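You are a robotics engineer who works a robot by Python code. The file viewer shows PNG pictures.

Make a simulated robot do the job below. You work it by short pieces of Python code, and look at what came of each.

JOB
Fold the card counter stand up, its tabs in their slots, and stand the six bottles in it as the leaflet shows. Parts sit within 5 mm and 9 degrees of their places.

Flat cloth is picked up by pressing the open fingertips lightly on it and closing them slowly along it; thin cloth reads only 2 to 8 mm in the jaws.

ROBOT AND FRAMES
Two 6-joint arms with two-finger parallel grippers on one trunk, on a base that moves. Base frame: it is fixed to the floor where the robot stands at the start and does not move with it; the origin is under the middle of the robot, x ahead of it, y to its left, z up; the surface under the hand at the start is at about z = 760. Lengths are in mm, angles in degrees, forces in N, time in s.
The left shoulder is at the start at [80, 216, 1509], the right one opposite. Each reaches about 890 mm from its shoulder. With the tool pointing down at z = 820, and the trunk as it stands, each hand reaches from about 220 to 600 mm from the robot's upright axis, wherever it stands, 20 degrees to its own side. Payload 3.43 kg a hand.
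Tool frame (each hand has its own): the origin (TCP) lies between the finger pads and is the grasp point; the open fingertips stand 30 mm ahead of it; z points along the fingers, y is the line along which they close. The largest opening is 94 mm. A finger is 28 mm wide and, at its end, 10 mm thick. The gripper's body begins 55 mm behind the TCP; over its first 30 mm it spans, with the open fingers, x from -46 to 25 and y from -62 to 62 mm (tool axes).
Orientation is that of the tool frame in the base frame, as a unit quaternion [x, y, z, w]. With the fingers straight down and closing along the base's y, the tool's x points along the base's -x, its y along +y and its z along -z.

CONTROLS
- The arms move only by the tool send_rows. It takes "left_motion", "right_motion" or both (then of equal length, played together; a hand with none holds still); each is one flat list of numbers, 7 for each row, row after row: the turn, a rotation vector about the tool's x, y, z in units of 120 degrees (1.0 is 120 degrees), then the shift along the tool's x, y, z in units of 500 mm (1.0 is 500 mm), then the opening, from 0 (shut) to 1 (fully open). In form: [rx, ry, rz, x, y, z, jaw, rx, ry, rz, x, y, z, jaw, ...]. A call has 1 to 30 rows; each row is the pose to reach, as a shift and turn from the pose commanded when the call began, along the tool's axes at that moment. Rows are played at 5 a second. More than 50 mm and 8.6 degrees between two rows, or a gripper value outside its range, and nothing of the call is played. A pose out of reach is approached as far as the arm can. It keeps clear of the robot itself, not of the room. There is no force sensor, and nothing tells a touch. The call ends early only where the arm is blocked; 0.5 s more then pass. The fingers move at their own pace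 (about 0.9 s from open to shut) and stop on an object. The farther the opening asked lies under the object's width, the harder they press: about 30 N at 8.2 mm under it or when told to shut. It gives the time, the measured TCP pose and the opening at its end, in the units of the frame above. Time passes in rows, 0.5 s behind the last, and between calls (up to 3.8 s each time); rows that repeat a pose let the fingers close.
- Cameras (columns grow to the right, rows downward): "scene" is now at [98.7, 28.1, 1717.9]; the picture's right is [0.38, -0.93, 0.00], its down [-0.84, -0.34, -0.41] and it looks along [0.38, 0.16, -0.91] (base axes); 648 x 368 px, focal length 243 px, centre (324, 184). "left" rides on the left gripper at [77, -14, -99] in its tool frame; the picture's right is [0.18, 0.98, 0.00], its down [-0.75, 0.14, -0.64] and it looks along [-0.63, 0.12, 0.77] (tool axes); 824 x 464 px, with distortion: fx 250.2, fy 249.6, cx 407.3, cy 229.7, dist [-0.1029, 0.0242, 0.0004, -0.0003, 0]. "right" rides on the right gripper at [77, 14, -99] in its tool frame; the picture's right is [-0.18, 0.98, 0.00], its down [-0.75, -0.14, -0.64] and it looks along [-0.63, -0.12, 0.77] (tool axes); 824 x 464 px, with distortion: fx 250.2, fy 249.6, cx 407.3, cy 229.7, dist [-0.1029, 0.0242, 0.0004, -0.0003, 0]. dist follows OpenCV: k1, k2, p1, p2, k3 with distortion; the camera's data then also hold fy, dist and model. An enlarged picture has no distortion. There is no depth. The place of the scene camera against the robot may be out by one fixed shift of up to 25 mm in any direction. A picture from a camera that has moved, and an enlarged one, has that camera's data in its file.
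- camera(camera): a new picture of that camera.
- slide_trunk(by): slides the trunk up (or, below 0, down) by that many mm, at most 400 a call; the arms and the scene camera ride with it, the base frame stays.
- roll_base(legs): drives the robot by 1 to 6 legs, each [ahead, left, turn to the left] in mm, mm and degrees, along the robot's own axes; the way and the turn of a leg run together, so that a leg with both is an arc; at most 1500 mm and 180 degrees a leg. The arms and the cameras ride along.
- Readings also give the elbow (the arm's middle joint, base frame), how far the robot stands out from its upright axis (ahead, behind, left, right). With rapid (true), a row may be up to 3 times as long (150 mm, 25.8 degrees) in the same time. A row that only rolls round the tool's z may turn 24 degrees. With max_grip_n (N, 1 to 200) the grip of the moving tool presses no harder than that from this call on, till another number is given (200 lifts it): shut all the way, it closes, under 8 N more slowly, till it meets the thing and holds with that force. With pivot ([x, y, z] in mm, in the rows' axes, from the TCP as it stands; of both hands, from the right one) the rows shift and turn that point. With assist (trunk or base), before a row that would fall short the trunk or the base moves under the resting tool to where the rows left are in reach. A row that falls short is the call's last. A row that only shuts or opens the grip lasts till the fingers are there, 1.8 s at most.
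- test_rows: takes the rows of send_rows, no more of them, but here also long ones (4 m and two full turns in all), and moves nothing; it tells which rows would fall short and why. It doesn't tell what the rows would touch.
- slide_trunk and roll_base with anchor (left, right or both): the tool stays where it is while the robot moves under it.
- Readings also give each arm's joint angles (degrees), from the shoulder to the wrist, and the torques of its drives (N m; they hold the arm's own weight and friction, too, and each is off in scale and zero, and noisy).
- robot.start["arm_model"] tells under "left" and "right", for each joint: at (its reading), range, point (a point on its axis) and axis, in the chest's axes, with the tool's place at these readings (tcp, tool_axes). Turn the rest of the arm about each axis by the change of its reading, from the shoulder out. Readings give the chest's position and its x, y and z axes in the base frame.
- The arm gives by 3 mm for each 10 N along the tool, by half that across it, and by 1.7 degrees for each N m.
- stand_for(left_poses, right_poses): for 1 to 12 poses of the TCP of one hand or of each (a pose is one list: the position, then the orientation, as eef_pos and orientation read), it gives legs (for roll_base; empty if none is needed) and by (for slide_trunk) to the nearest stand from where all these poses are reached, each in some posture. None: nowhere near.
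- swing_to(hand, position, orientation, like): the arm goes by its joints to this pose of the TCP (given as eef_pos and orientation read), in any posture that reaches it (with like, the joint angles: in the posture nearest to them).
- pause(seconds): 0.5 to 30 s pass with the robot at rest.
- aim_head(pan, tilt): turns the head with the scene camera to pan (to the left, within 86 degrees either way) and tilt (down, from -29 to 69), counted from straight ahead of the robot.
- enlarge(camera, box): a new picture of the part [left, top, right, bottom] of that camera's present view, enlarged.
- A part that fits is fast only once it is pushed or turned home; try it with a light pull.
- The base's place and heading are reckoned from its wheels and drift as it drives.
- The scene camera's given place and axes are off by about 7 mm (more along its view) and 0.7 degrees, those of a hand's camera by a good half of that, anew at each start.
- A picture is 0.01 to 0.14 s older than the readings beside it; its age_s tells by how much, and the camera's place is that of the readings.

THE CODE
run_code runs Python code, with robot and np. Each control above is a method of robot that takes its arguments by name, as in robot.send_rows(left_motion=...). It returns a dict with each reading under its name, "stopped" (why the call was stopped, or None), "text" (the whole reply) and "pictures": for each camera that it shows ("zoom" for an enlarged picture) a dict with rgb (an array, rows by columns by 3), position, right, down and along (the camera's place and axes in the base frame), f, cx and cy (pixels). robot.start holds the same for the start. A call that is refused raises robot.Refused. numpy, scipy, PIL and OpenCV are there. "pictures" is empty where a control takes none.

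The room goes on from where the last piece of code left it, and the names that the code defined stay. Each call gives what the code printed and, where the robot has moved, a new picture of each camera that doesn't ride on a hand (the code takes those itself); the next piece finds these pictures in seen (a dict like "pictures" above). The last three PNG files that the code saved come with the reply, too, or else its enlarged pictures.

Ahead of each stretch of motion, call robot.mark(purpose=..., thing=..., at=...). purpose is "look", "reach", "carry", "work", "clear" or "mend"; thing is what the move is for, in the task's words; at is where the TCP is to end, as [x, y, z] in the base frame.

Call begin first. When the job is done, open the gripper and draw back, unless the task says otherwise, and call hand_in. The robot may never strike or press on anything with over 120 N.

Request:
begin()

```text
The code runs in /workdir/runs/start0.
clock: 0.0
left_eef_pos: [338.7, 357.1, 1042.0]
left_orientation: [0.0, 1.0, 0.001, 0.002]
left_gripper_width: 93.9
left_joint angles: [28.7, -7.2, 0.0, 122.6, 0.0, -115.2, -28.7]
left_joint torques: [-0.33, 5.63, -0.29, 7.38, -0.1, -0.06, 0.05]
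left_elbow: [72.9, 212.2, 1145.5]
right_eef_pos: [459.4, 35.2, 1049.5]
right_orientation: [0.0, 1.0, 0.0, -0.001]
right_gripper_width: 94.1
right_joint angles: [-33.4, 17.6, 0.0, 93.7, 0.0, -111.3, 33.4]
right_joint torques: [1.53, 15.19, -2.41, 5.76, -0.17, -0.01, 0.18]
right_elbow: [203.3, -136.8, 1170.6]
trunk travel left (down, up): [-840.0, 0.0]
robot x, y, heading: [0.8, -3.0, -0.1]
stands out: [512.0, 332.0, 420.0, 312.0]
chest position: [0.4, -0.0, 1508.2]
chest axes: [[1.0, 0.0, -0.0002], [0.0, 1.0, -0.0001], [0.0002, 0.0001, 1.0]]
head pan, tilt: [22.2, 65.5]
at 0 s; pictures: scene
```

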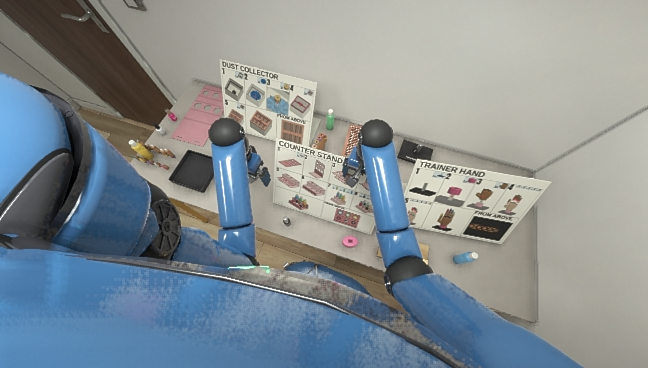

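```python
from PIL import Image
import os, json
print(robot.start.keys())
print(robot.start['arm_model'])
def save(rgb,name,scale=1):
    im=Image.fromarray(np.asarray(rgb).astype(np.uint8))
    if scale!=1: im=im.resize((int(im.width*scale),int(im.height*scale)),Image.LANCZOS)
    im.save(name)
r=robot.enlarge(camera='scene',box=[265,130,385,240])
print(r.keys()); print(r['text'])
z=r['pictures']['zoom']; print(z['rgb'].shape,{k:v for k,v in z.items() if k!='rgb'})
save(z['rgb'],'a.png')
r=robot.enlarge(camera='scene',box=[120,70,290,210]); save(r['pictures']['zoom']['rgb'],'b.png')
r=robot.enlarge(camera='scene',box=[270,90,520,290]); save(r['pictures']['zoom']['rgb'],'c.png')
```

```text
dict_keys(['stopped', 'text', 'clock', 'left_eef_pos', 'left_orientation', 'left_gripper_width', 'left_joint angles', 'left_joint torques', 'left_elbow', 'right_eef_pos', 'right_orientation', 'right_gripper_width', 'right_joint angles', 'right_joint torques', 'right_elbow', 'trunk travel left (down, up)', 'robot x, y, heading', 'stands out', 'chest position', 'chest axes', 'head pan, tilt', 'pictures', 'arm_model'])
{'left': {'at': [28.71, -7.15, 0.0, 122.57, 0.0, -115.17, -28.71], 'range': [[-107.0, 107.0], [-66.0, 124.0], [0.0, 0.0], [2.0, 147.0], [-164.0, 164.0], [-115.0, 115.0], [-172.0, 172.0]], 'point': [[79.7, 215.5, 102.1], [79.7, 215.5, 0.2], [67.9, 209.0, -107.6], [72.4, 211.5, -364.0], [166.9, 263.2, -353.8], [337.9, 356.9, -261.1], [338.2, 357.1, -331.1]], 'axis': [[-0.0002, -0.0001, 1.0], [0.4804, -0.8771, 0.0], [0.0, 0.0, 0.0], [0.4804, -0.8771, 0.0], [-0.7921, -0.4339, -0.4294], [0.4804, -0.877, 0.0], [-0.004, -0.0022, 1.0]], 'slides': [False, False, False, False, False, False, False], 'tcp': [338.7, 357.4, -466.1], 'tool_axes': [[-1.0, 0.0, -0.004], [0.0, 1.0, 0.0022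], [0.004, 0.0022, -1.0]]}, 'right': {'at': [-33.36, 17.62, 0.0, 93.67, 0.0, -111.29, 33.36], 'range': [[-107.0, 107.0], [-66.0, 124.0], [0.0, 0.0], [2.0, 147.0], [-164.0, 164.0], [-115.0, 115.0], [-172.0, 172.0]], 'point': [[79.7, -215.7, 102.1], [79.7, -215.7, 0.2], [107.3, -197.6, -103.4], [200.9, -136.0, -334.0], [291.2, -76.5, -331.6], [459.2, 34.1, -253.1], [459.3, 34.1, -323.1]], 'axis': [[0.0002, 0.0001, -1.0], [0.5499, -0.8352, 0.0], [0.0, 0.0, 0.0], [0.5499, -0.8352, 0.0], [0.7782, 0.5123, 0.3633], [0.5499, -0.8353, 0.0001], [0.0002, 0.0, -1.0]], 'slides': [False, False, False, False, False, False, False], 'tcp': [459.3, 34.1, -458.1], 'tool_axes': [[-1.0, 0.0, -0.0002], [0.0, 1.0, 0.0], [0.0002, 0.0, -1.0]]}}
dict_keys(['stopped', 'text', '3.34 times; it has an f, cx and cy of its own', 'pictures'])
3.34 times; it has an f, cx and cy of its own
(368, 648, 3) {'position': array([  98.7,   28.1, 1717.9]), 'right': array([ 0.3779, -0.9259,  0.    ]), 'down': array([-0.8425, -0.3439, -0.4146]), 'along': array([ 0.3839,  0.1567, -0.91  ]), 'f': 812.5, 'cx': 320.7, 'cy': 180.7, 'age_s': 0.023}
at 0 s; pictures: a.png, b.png, c.png
```

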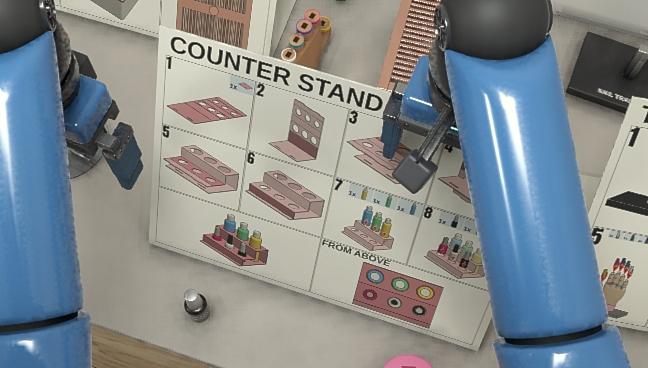

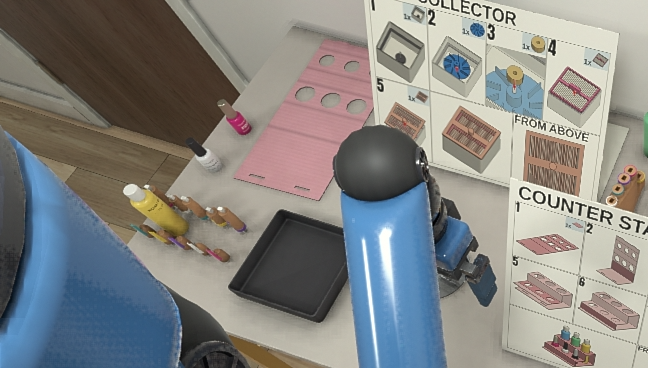

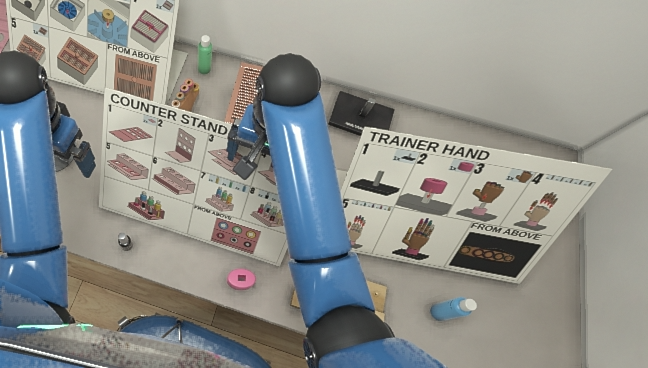

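```python
for c in ['left','right']:
    r=robot.camera(camera=c); p=r['pictures'][c]; print({k:v for k,v in p.items() if k!='rgb'}); save(p['rgb'],c+'.png',1.5)
r=robot.enlarge(camera='scene',box=[275,150,355,195]); save(r['pictures']['zoom']['rgb'],'c.png',2)
```

```text
{'position': array([ 261.5,  342.1, 1140.6]), 'right': array([-0.1854,  0.9827,  0.0016]), 'down': array([0.7514, 0.1407, 0.6447]), 'along': array([ 0.6333,  0.1207, -0.7645]), 'f': 250.2, 'cx': 407.3, 'cy': 229.7, 'fy': 249.6, 'dist': array([-0.1029,  0.0242,  0.0004, -0.0003,  0.    ]), 'model': 'radial', 'age_s': 0.039}
{'position': array([ 382.1,   48.6, 1148.5]), 'right': array([1.837e-01, 9.830e-01, 3.000e-04]), 'down': array([ 0.7543, -0.1411,  0.6412]), 'along': array([ 0.6303, -0.1176, -0.7674]), 'f': 250.2, 'cx': 407.3, 'cy': 229.7, 'fy': 249.6, 'dist': array([-0.1029,  0.0242,  0.0004, -0.0003,  0.    ]), 'model': 'radial', 'age_s': 0.042}
at 0 s; pictures: left.png, right.png, c.png
```

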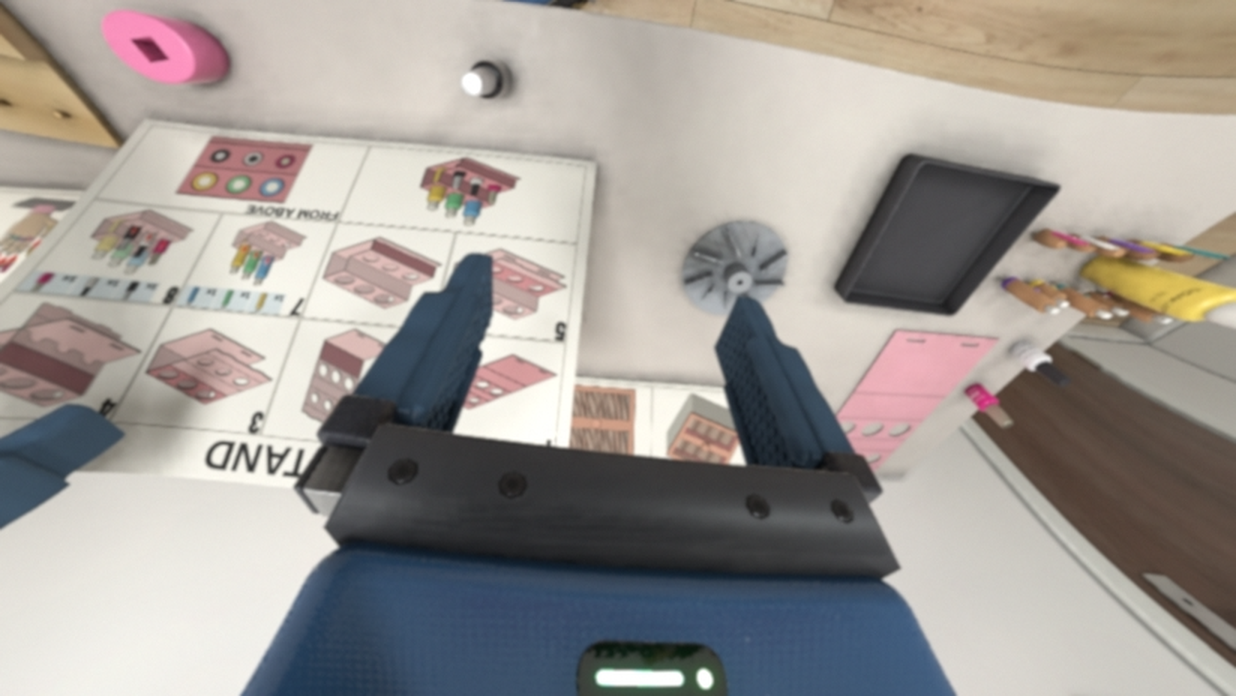

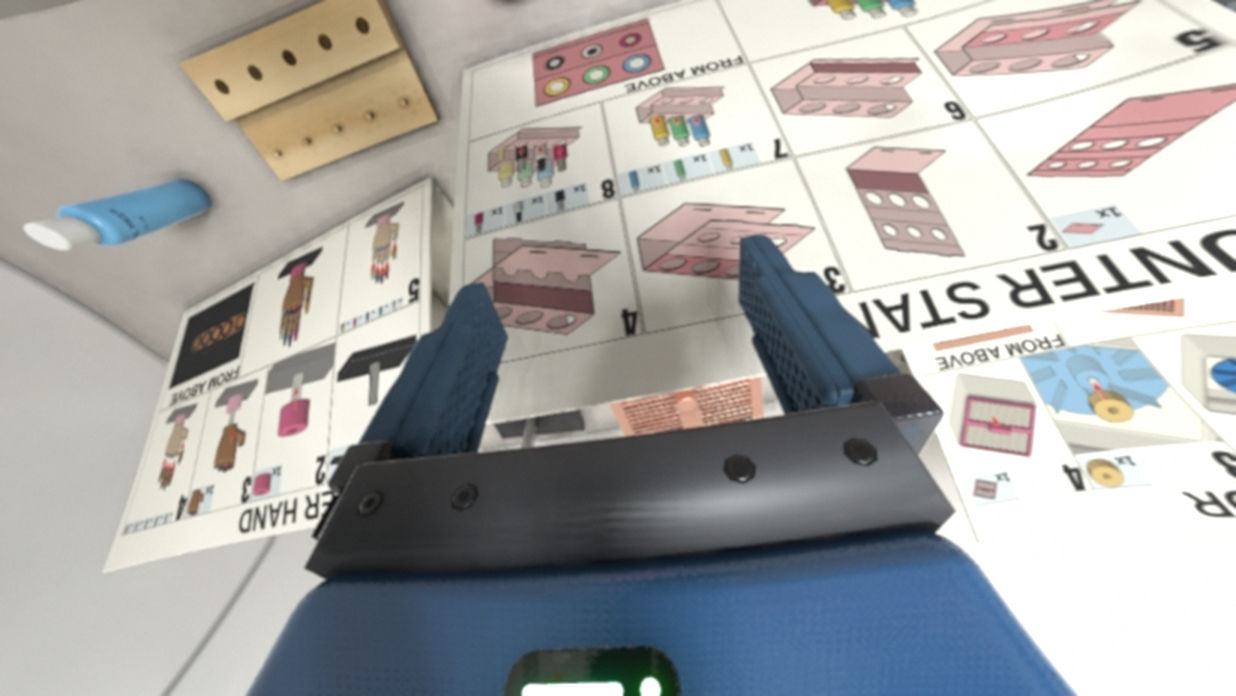

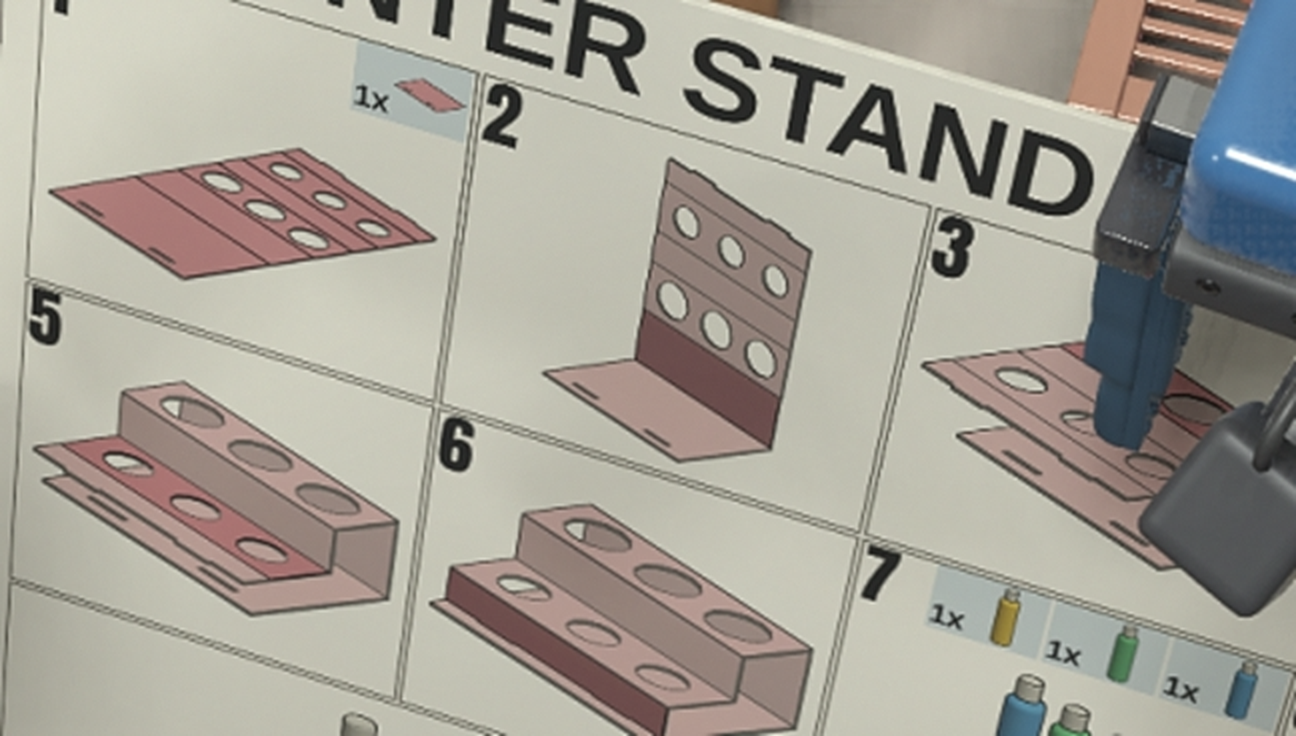

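```python
def zoom(cam,box,name,scale=1.5,rot=0):
    r=robot.enlarge(camera=cam,box=box); z=r['pictures']['zoom']
    rgb=z['rgb']
    if rot: rgb=np.rot90(rgb,rot)
    save(rgb,name,scale); return z
z=zoom('right',[290,0,580,240],'a.png',1.5,2)
z=zoom('scene',[285,190,375,240],'b.png',2)
z=zoom('right',[300,0,500,165],'c.png',1.5,2)
```

```text
at 0 s; pictures: a.png, b.png, c.png
```

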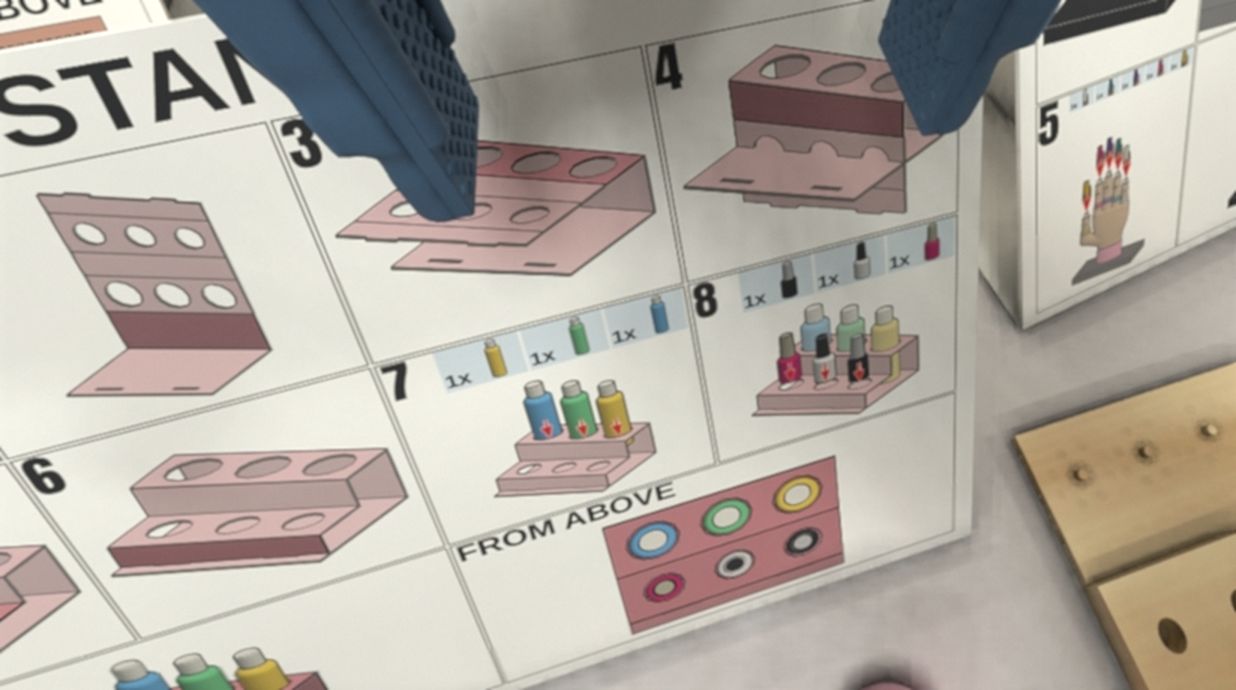

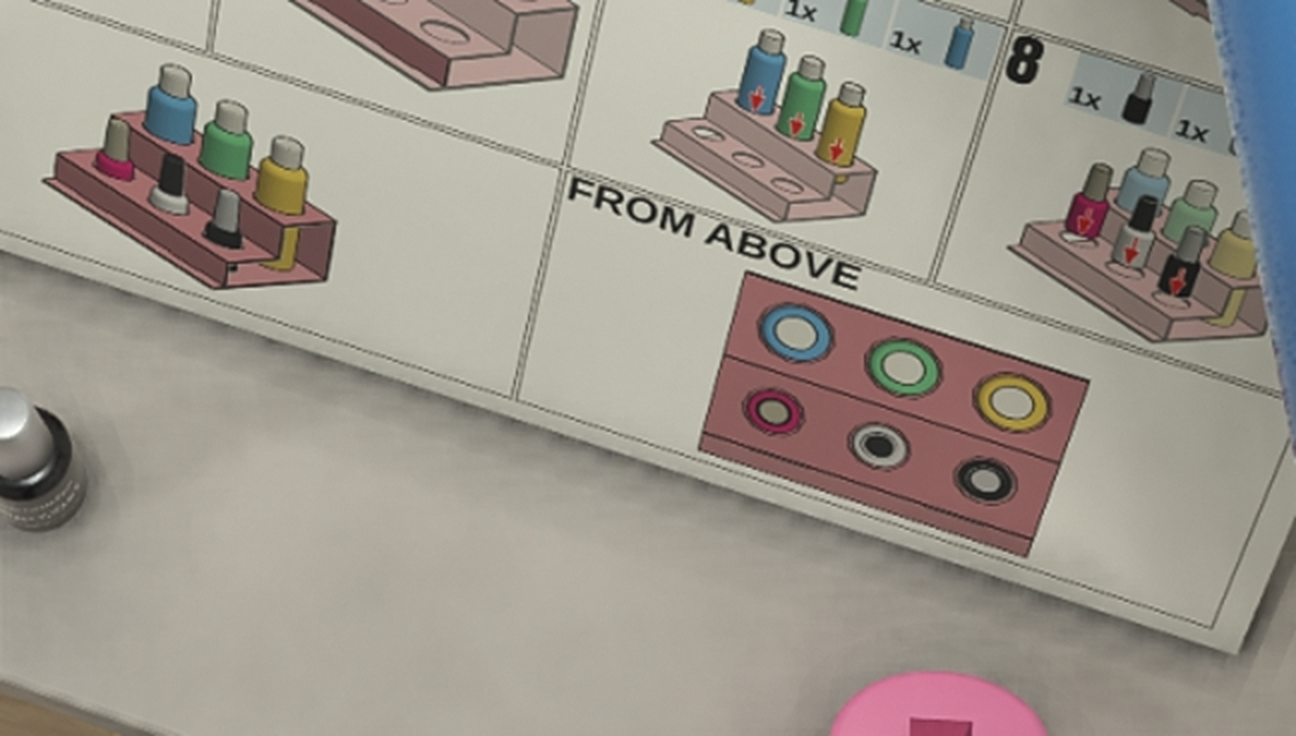

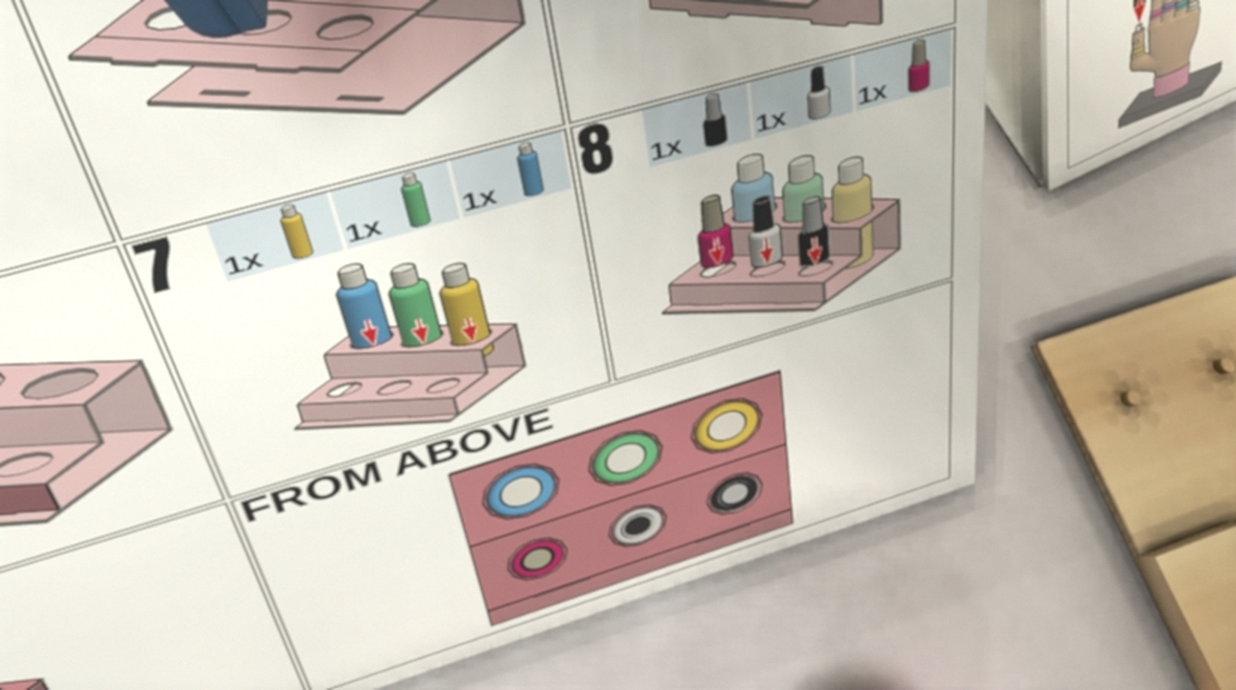

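```python
import cv2
from scipy.spatial.transform import Rotation as R
def ray(p,u,v):
    x=(u-p['cx'])/p['f']; y=(v-p['cy'])/p.get('fy',p['f'])
    if p.get('dist') is not None:
        K=np.array([[p['f'],0,p['cx']],[0,p['fy'],p['cy']],[0,0,1.]])
        x,y=cv2.undistortPointsIter(np.array([[[u,v]]],float),K,np.array(p['dist']),None,None,(3,100,1e-9))[0,0]
    d=np.array(p['along'])+x*np.array(p['right'])+y*np.array(p['down'])
    return np.array(p['position'],float),d/np.linalg.norm(d)
def hit(p,u,v,z=760):
    o,d=ray(p,u,v); return o+d*(z-o[2])/d[2]
def proj(p,P):
    P=np.asarray(P,float); q=P-np.array(p['position'])
    zc=q@np.array(p['along']); x=q@np.array(p['right'])/zc; y=q@np.array(p['down'])/zc
    if p.get('dist') is not None:
        k1,k2,p1,p2,k3=p['dist']; r2=x*x+y*y; s=1+k1*r2+k2*r2**2+k3*r2**3
        x,y=x*s+2*p1*x*y+p2*(r2+2*x*x), y*s+p1*(r2+2*y*y)+2*p2*x*y
    u=p['cx']+p['f']*x; v=p['cy']+p.get('fy',p['f'])*y
    u=np.where(zc>1,u,-1e4)
    return np.stack([u,v],-1)
def ortho(p,x0,x1,y0,y1,z=760,s=1.0,grid=100,name='o.png'):
    # image up = +x, left = +y
    xs=np.arange(x1,x0,-1/s); ys=np.arange(y1,y0,-1/s)
    X,Y=np.meshgrid(xs,ys,indexing='ij'); P=np.stack([X,Y,np.full_like(X,z)],-1)
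    uv=proj(p,P).astype(np.float32)
    im=cv2.remap(np.ascontiguousarray(p['rgb']).astype(np.uint8),uv[...,0],uv[...,1],cv2.INTER_CUBIC)
    if grid:
        ov=im.copy()
        for x in np.arange(np.ceil(x0/grid)*grid,x1+1,grid):
            r_=int(round((x1-x)*s)); cv2.line(ov,(0,r_),(im.shape[1],r_),(0,255,255),1); cv2.putText(im,str(int(x)),(2,r_-2),0,0.45,(255,0,0),1);cv2.putText(ov,str(int(x)),(2,r_-2),0,0.45,(255,0,0),1)
        for y in np.arange(np.ceil(y0/grid)*grid,y1+1,grid):
            c_=int(round((y1-y)*s)); cv2.line(ov,(c_,0),(c_,im.shape[0]),(0,255,255),1); cv2.putText(im,str(int(y)),(c_+2,12),0,0.45,(255,0,0),1); cv2.putText(ov,str(int(y)),(c_+2,12),0,0.45,(255,0,0),1)
        im=cv2.addWeighted(im,0.7,ov,0.3,0)
    if name: save(im,name)
    return im
S0=robot.camera(camera='scene')['pictures']['scene']
ortho(S0,-100,1000,-800,1300,s=0.7,name='a.png')
Z1=zoom('scene',[120,70,250,200],'b.png',2)
Z2=zoom('scene',[140,78,250,150],'c.png',2)
```

```text
at 0 s; pictures: a.png, b.png, c.png
```

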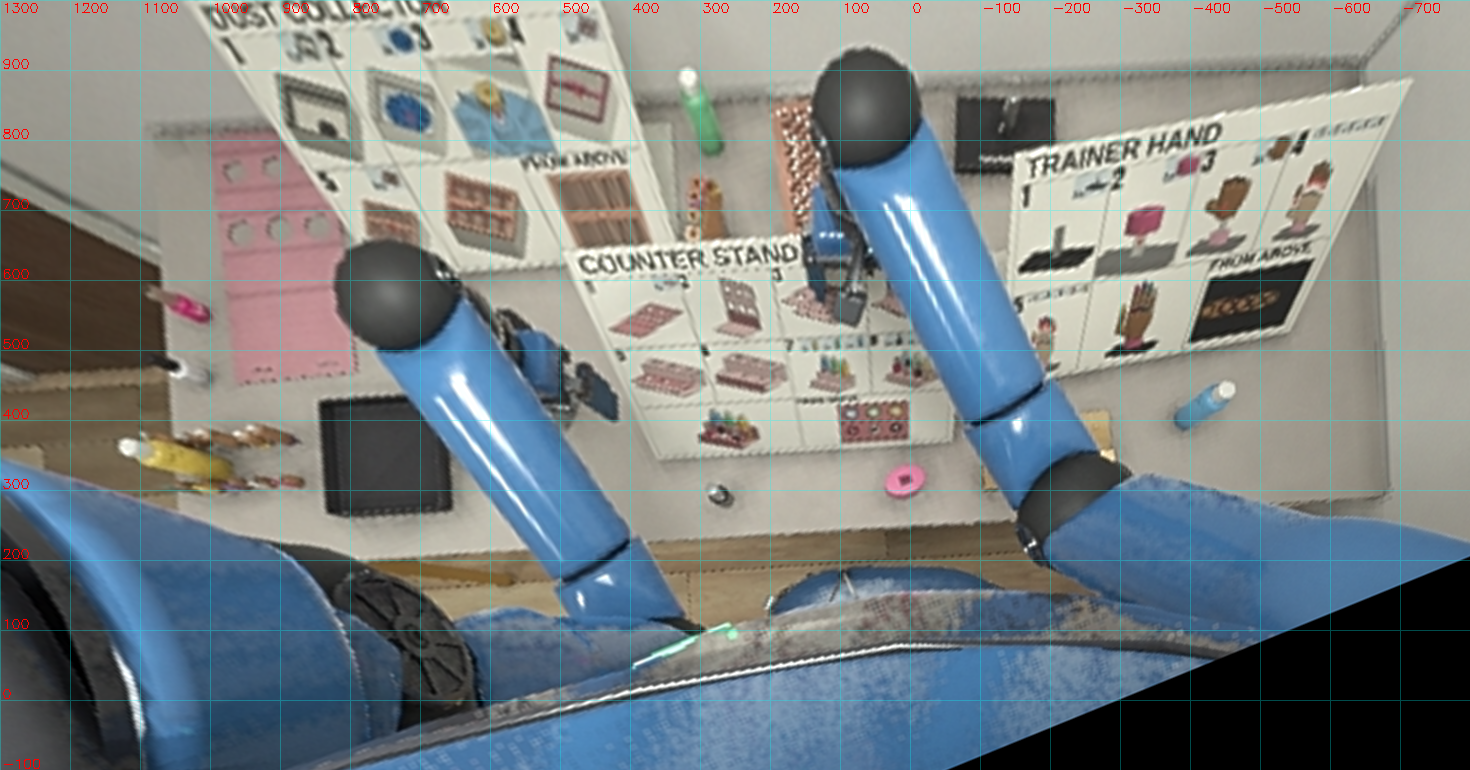

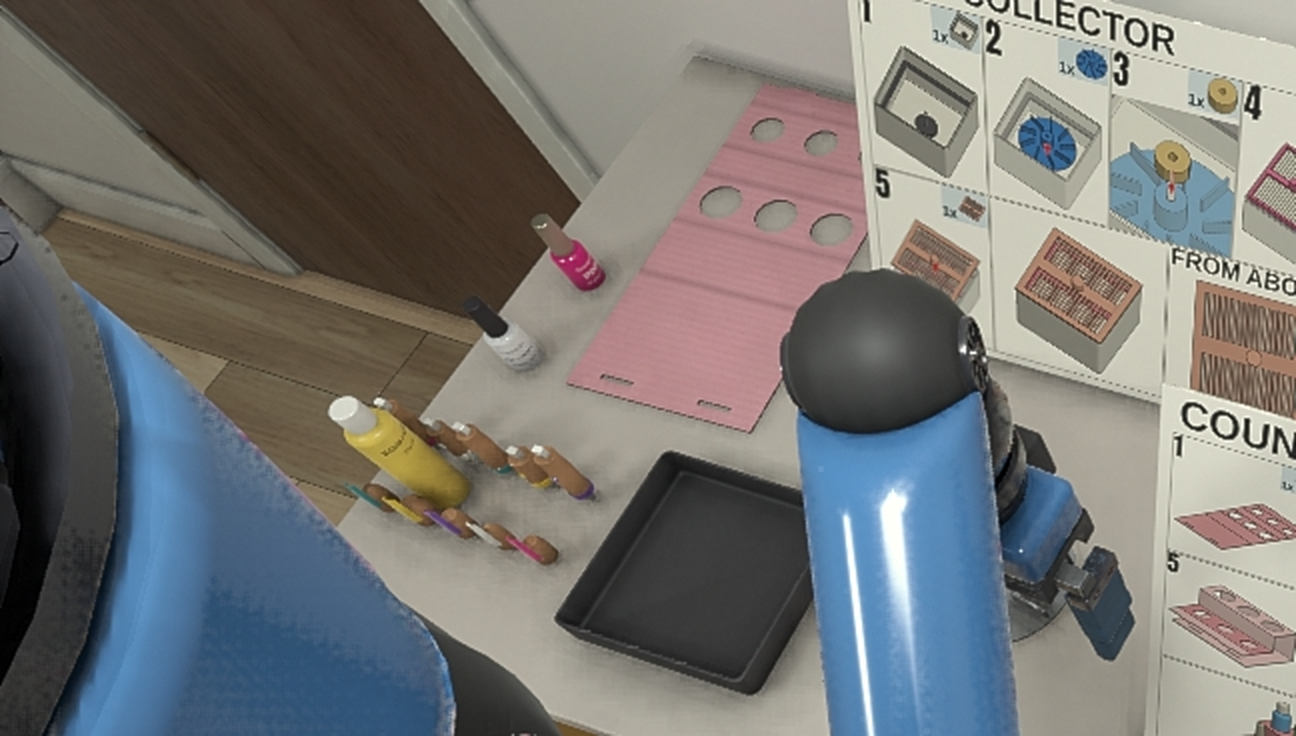

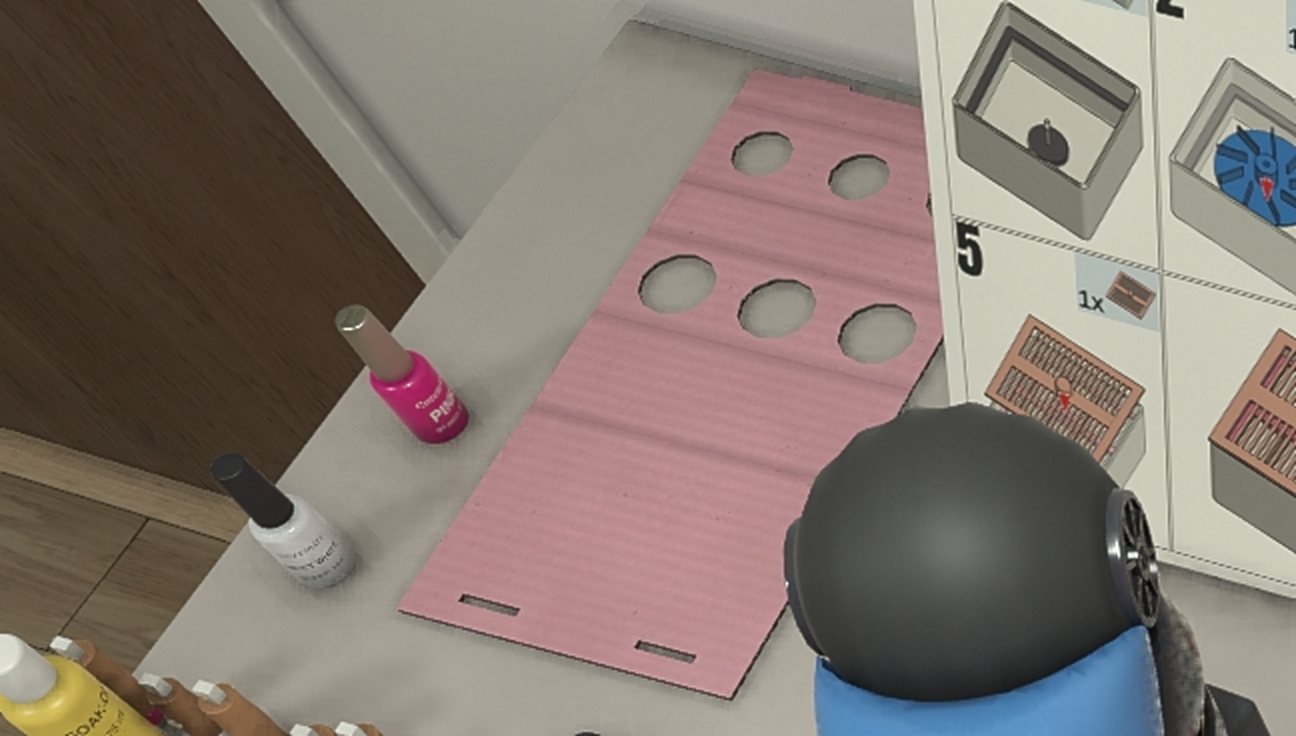

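```python
L0=robot.camera(camera='left')['pictures']['left']; R0=robot.camera(camera='right')['pictures']['right']
ZA=robot.enlarge(camera='scene',box=[200,50,400,163])['pictures']['zoom']; save(ZA['rgb'],'b.png',2)
ZB=robot.enlarge(camera='scene',box=[360,140,560,290])['pictures']['zoom']; 
ZC=robot.enlarge(camera='scene',box=[240,170,400,260])['pictures']['zoom']; 
robot.mark(purpose='look',thing='card counter stand and the floor on the way to it',at=[338.7,357.1,1042.0])
r=robot.aim_head(pan=65,tilt=50); print(r['text'])
S1=robot.camera(camera='scene')['pictures']['scene']; save(S1['rgb'],'a.png',2)
```

```text
clock: 1.5
left_eef_pos: [338.7, 357.2, 1042.0]
left_orientation: [0.0, 1.0, 0.001, 0.002]
left_gripper_width: 93.9
left_joint angles: [28.7, -7.2, 0.0, 122.6, 0.0, -115.2, -28.7]
left_joint torques: [-0.32, 5.65, -0.33, 7.37, -0.1, -0.06, 0.04]
left_elbow: [72.9, 212.2, 1145.5]
right_eef_pos: [459.4, 35.2, 1049.5]
right_orientation: [0.0, 1.0, 0.0, -0.001]
right_gripper_width: 94.1
right_joint angles: [-33.4, 17.6, 0.0, 93.7, 0.0, -111.3, 33.4]
right_joint torques: [1.5, 15.14, -2.44, 5.76, -0.16, -0.04, 0.17]
right_elbow: [203.3, -136.8, 1170.6]
trunk travel left (down, up): [-840.0, 0.0]
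robot x, y, heading: [0.8, -3.0, -0.1]
stands out: [512.0, 332.0, 420.0, 312.0]
chest position: [0.3, 0.1, 1508.2]
chest axes: [[1.0, 0.0, -0.0002], [0.0, 1.0, -0.0001], [0.0002, 0.0001, 1.0]]
head pan, tilt: [65.0, 49.9]
at 2 s; pictures: scene, b.png, a.png
```

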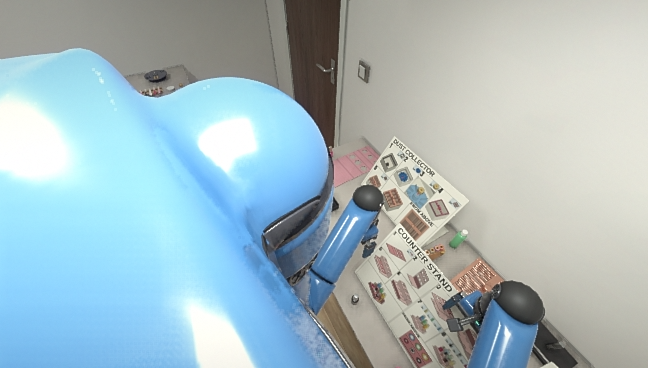

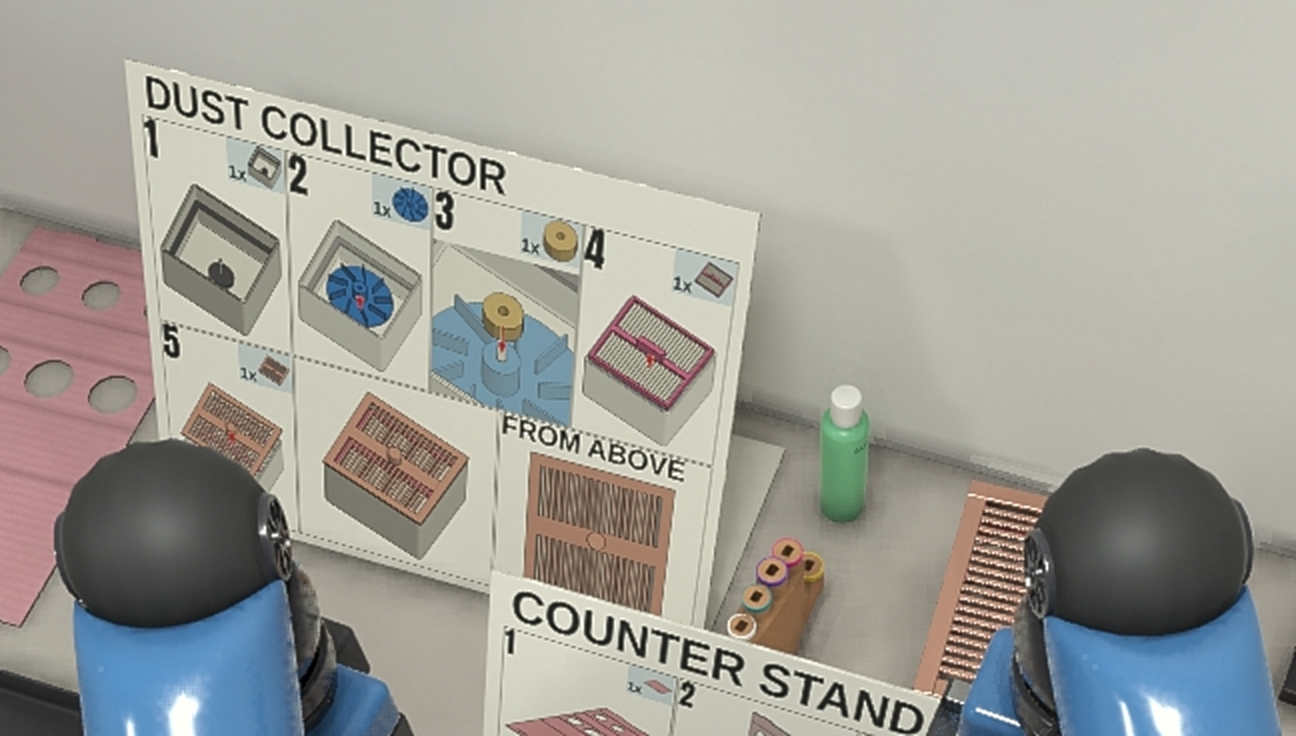

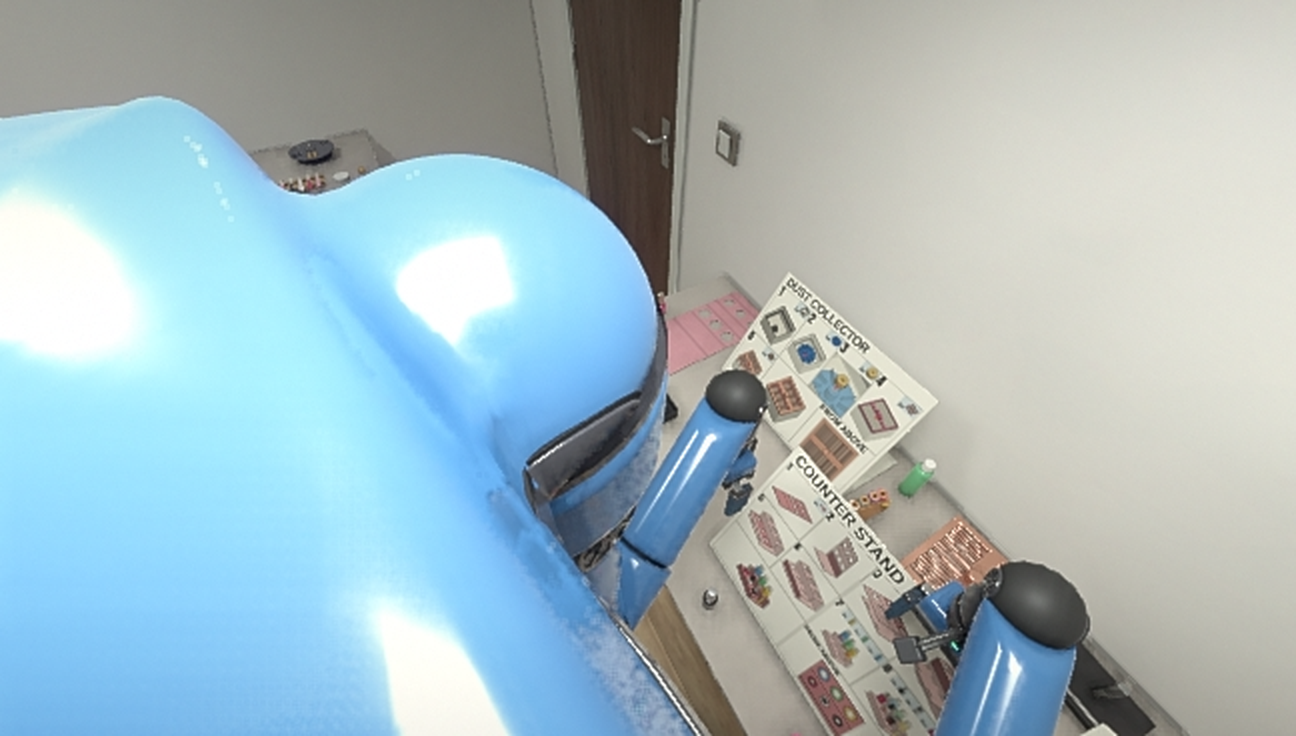

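```python
def tri(*obs):
    A=np.zeros((3,3)); b=np.zeros(3); rs=[]
    for p,u,v in obs:
        o,d=ray(p,u,v); M=np.eye(3)-np.outer(d,d); A+=M; b+=M@o; rs.append((o,M))
    P=np.linalg.solve(A,b)
    return P,[round(float(np.linalg.norm(M@(P-o))),1) for o,M in rs]
np.set_printoptions(precision=1,suppress=True,linewidth=160)
print('other table',hit(S1,183,65),hit(S1,197,81),hit(S1,125,75))
print('door foot',hit(Z1,300/2,272/2,0),hit(Z1,540/2,340/2,0),hit(Z1,50/2,215/2,0))
print('counter leaflet bottom-left',tri((S0,272.5,203),(L0,597/1.5,162/1.5)))
print('counter leaflet top-left',tri((S0,276,139),(S1,399.5,224)))
print('counter leaflet top-left',tri((ZA,493/2,570/2),(S1,399.5,224)))
print('dust top-left',tri((ZA,125/2,60/2),(S1,395,136.5)))
print('dust top-right',tri((ZA,761/2,213/2),(S1,469.5,200.5)))
print('trainer top right',tri((S0,551.5,180.5),(R0,103/1.5,572/1.5)))
print('trainer bottom-left',hit(R0,432/1.5,178/1.5))
print('card corner near-left',tri((Z2,399/2,610/2),(L0,999/1.5,337/1.5)),'near-right',tri((Z2,732/2,698/2),(L0,893/1.5,330/1.5)))
print('black cap',tri((S0,285.5,220.5),(L0,473/1.5,84/1.5)))
print('blue cap',tri((S0,475.5,255),(R0,47/1.5,234/1.5)))
print('fan',hit(L0,735/1.5,268/1.5))
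ortho(L0,100,900,0,1200,s=1,name='a.png')
ortho(R0,100,900,-700,500,s=1,name='b.png');
```

```text
other table [-136.8 2639.6  760. ] [ -57.2 2280.2  760. ] [-598.6 2646.9  760. ]
door foot [ 746.6 2213.4    0. ] [ 781.4 1783.5    0. ] [ 686.5 2663.6    0. ]
counter leaflet bottom-left (array([337.6, 346.3, 799.3]), [6.8, 6.8])
counter leaflet top-left (array([509.9, 385. , 980.2]), [0.7, 0.7])
counter leaflet top-left (array([506.1, 381.2, 991.5]), [3.0, 3.0])
dust top-left (array([ 765.7,  776.6, 1005.2]), [2.0, 2.0])
dust top-right (array([858.1, 369.6, 942.9]), [2.6, 2.6])
trainer top right (array([ 662.6, -501.8, 1038.9]), [0.5, 0.5])
trainer bottom-left [ 450.7 -148.8  760. ]
card corner near-left (array([461.8, 971.6, 745.8]), [5.0, 5.0]) near-right (array([481.1, 793.9, 746.8]), [8.2, 8.2])
black cap (array([287.5, 254.7, 838.7]), [10.2, 10.2])
blue cap (array([ 399.5, -388.8,  895.7]), [3.0, 3.0])
fan [437.3 520.8 760. ]
at 2 s; pictures: a.png, b.png
```

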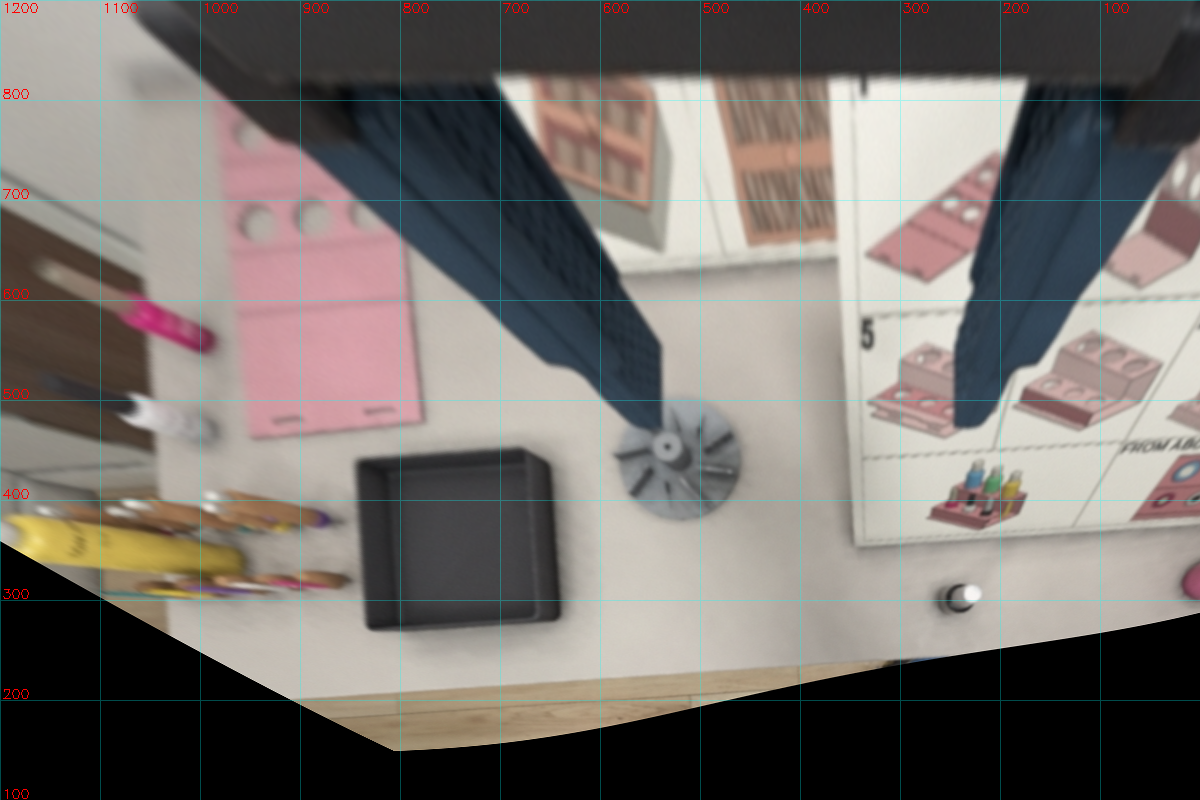

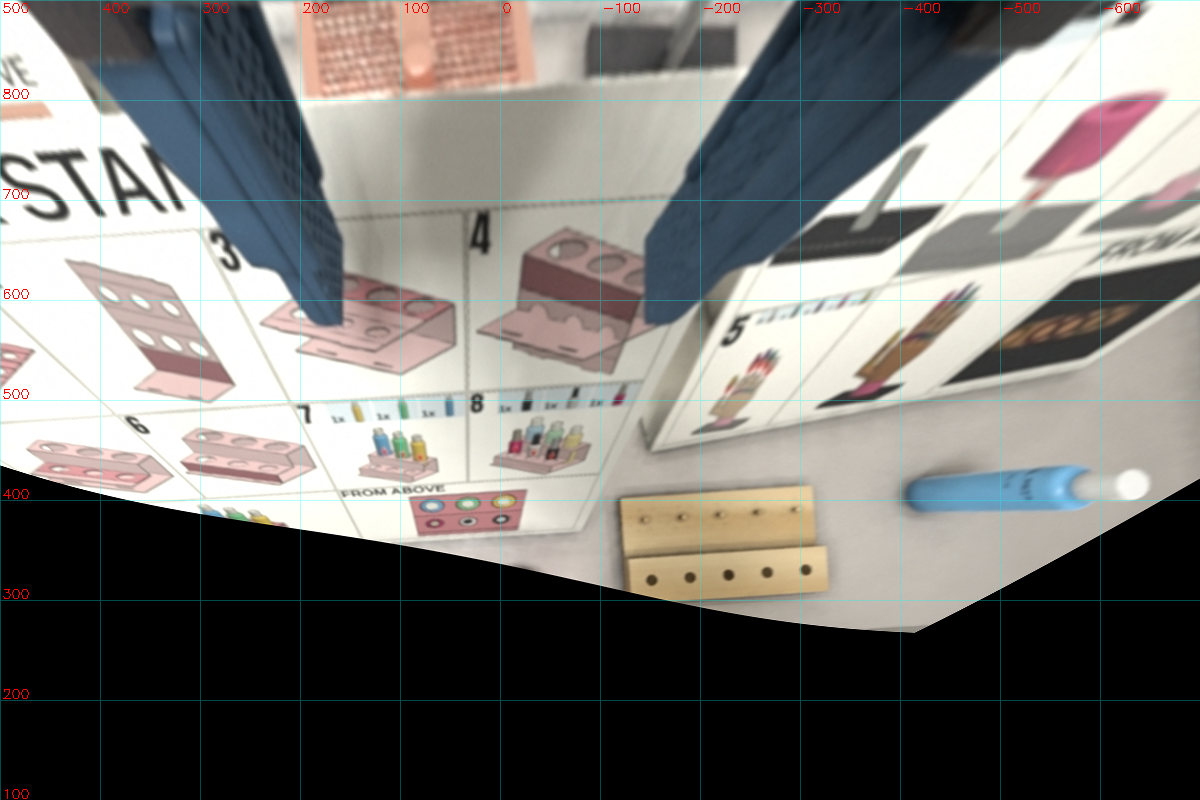

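```python
robot.mark(purpose='reach',thing='card counter stand',at=[325,1035,1042])
r=robot.roll_base(legs=[[25,655,3.3]]); print(r['text'])
r=robot.aim_head(pan=8,tilt=58); st=r
S2=robot.camera(camera='scene')['pictures']['scene']; print({k:v for k,v in S2.items() if k!='rgb'})
L2=robot.camera(camera='left')['pictures']['left']; R2=robot.camera(camera='right')['pictures']['right']
save(np.rot90(L2['rgb'],2),'a.png',1.5); save(np.rot90(R2['rgb'],2),'b.png',1.5)
ortho(S2,100,900,100,1200,s=1.2,name='c.png');
```

```text
clock: 6.0
left_eef_pos: [319.6, 1034.1, 1042.7]
left_orientation: [-0.031, 1.0, 0.002, 0.002]
left_gripper_width: 93.9
left_joint angles: [28.7, -7.1, 0.0, 122.6, 0.0, -115.2, -28.7]
left_joint torques: [-0.52, 5.33, -0.32, 7.51, -0.16, 0.0, 0.06]
left_elbow: [60.7, 873.4, 1144.8]
right_eef_pos: [460.0, 719.2, 1049.8]
right_orientation: [-0.031, 1.0, 0.001, -0.001]
right_gripper_width: 94.1
right_joint angles: [-33.4, 17.6, 0.0, 93.7, 0.0, -111.3, 33.4]
right_joint torques: [1.45, 14.84, -2.41, 5.85, -0.1, 0.04, 0.18]
right_elbow: [212.6, 532.1, 1175.4]
trunk travel left (down, up): [-840.0, 0.0]
robot x, y, heading: [-1.0, 657.7, 3.7]
stands out: [512.0, 335.0, 418.0, 325.0]
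chest position: [2.5, 655.7, 1507.7]
chest axes: [[0.998, 0.0624, -0.0001], [-0.0624, 0.998, 0.001], [0.0002, -0.001, 1.0]]
head pan, tilt: [65.0, 49.9]
{'position': array([ 117.7,  676.2, 1728.4]), 'right': array([ 0.2, -1. ,  0. ]), 'down': array([-0.8, -0.2, -0.5]), 'along': array([ 0.5,  0.1, -0.8]), 'f': 242.9, 'cx': 324.0, 'cy': 184.0, 'age_s': 0.036}
at 8 s; pictures: scene, a.png, b.png, c.png
```

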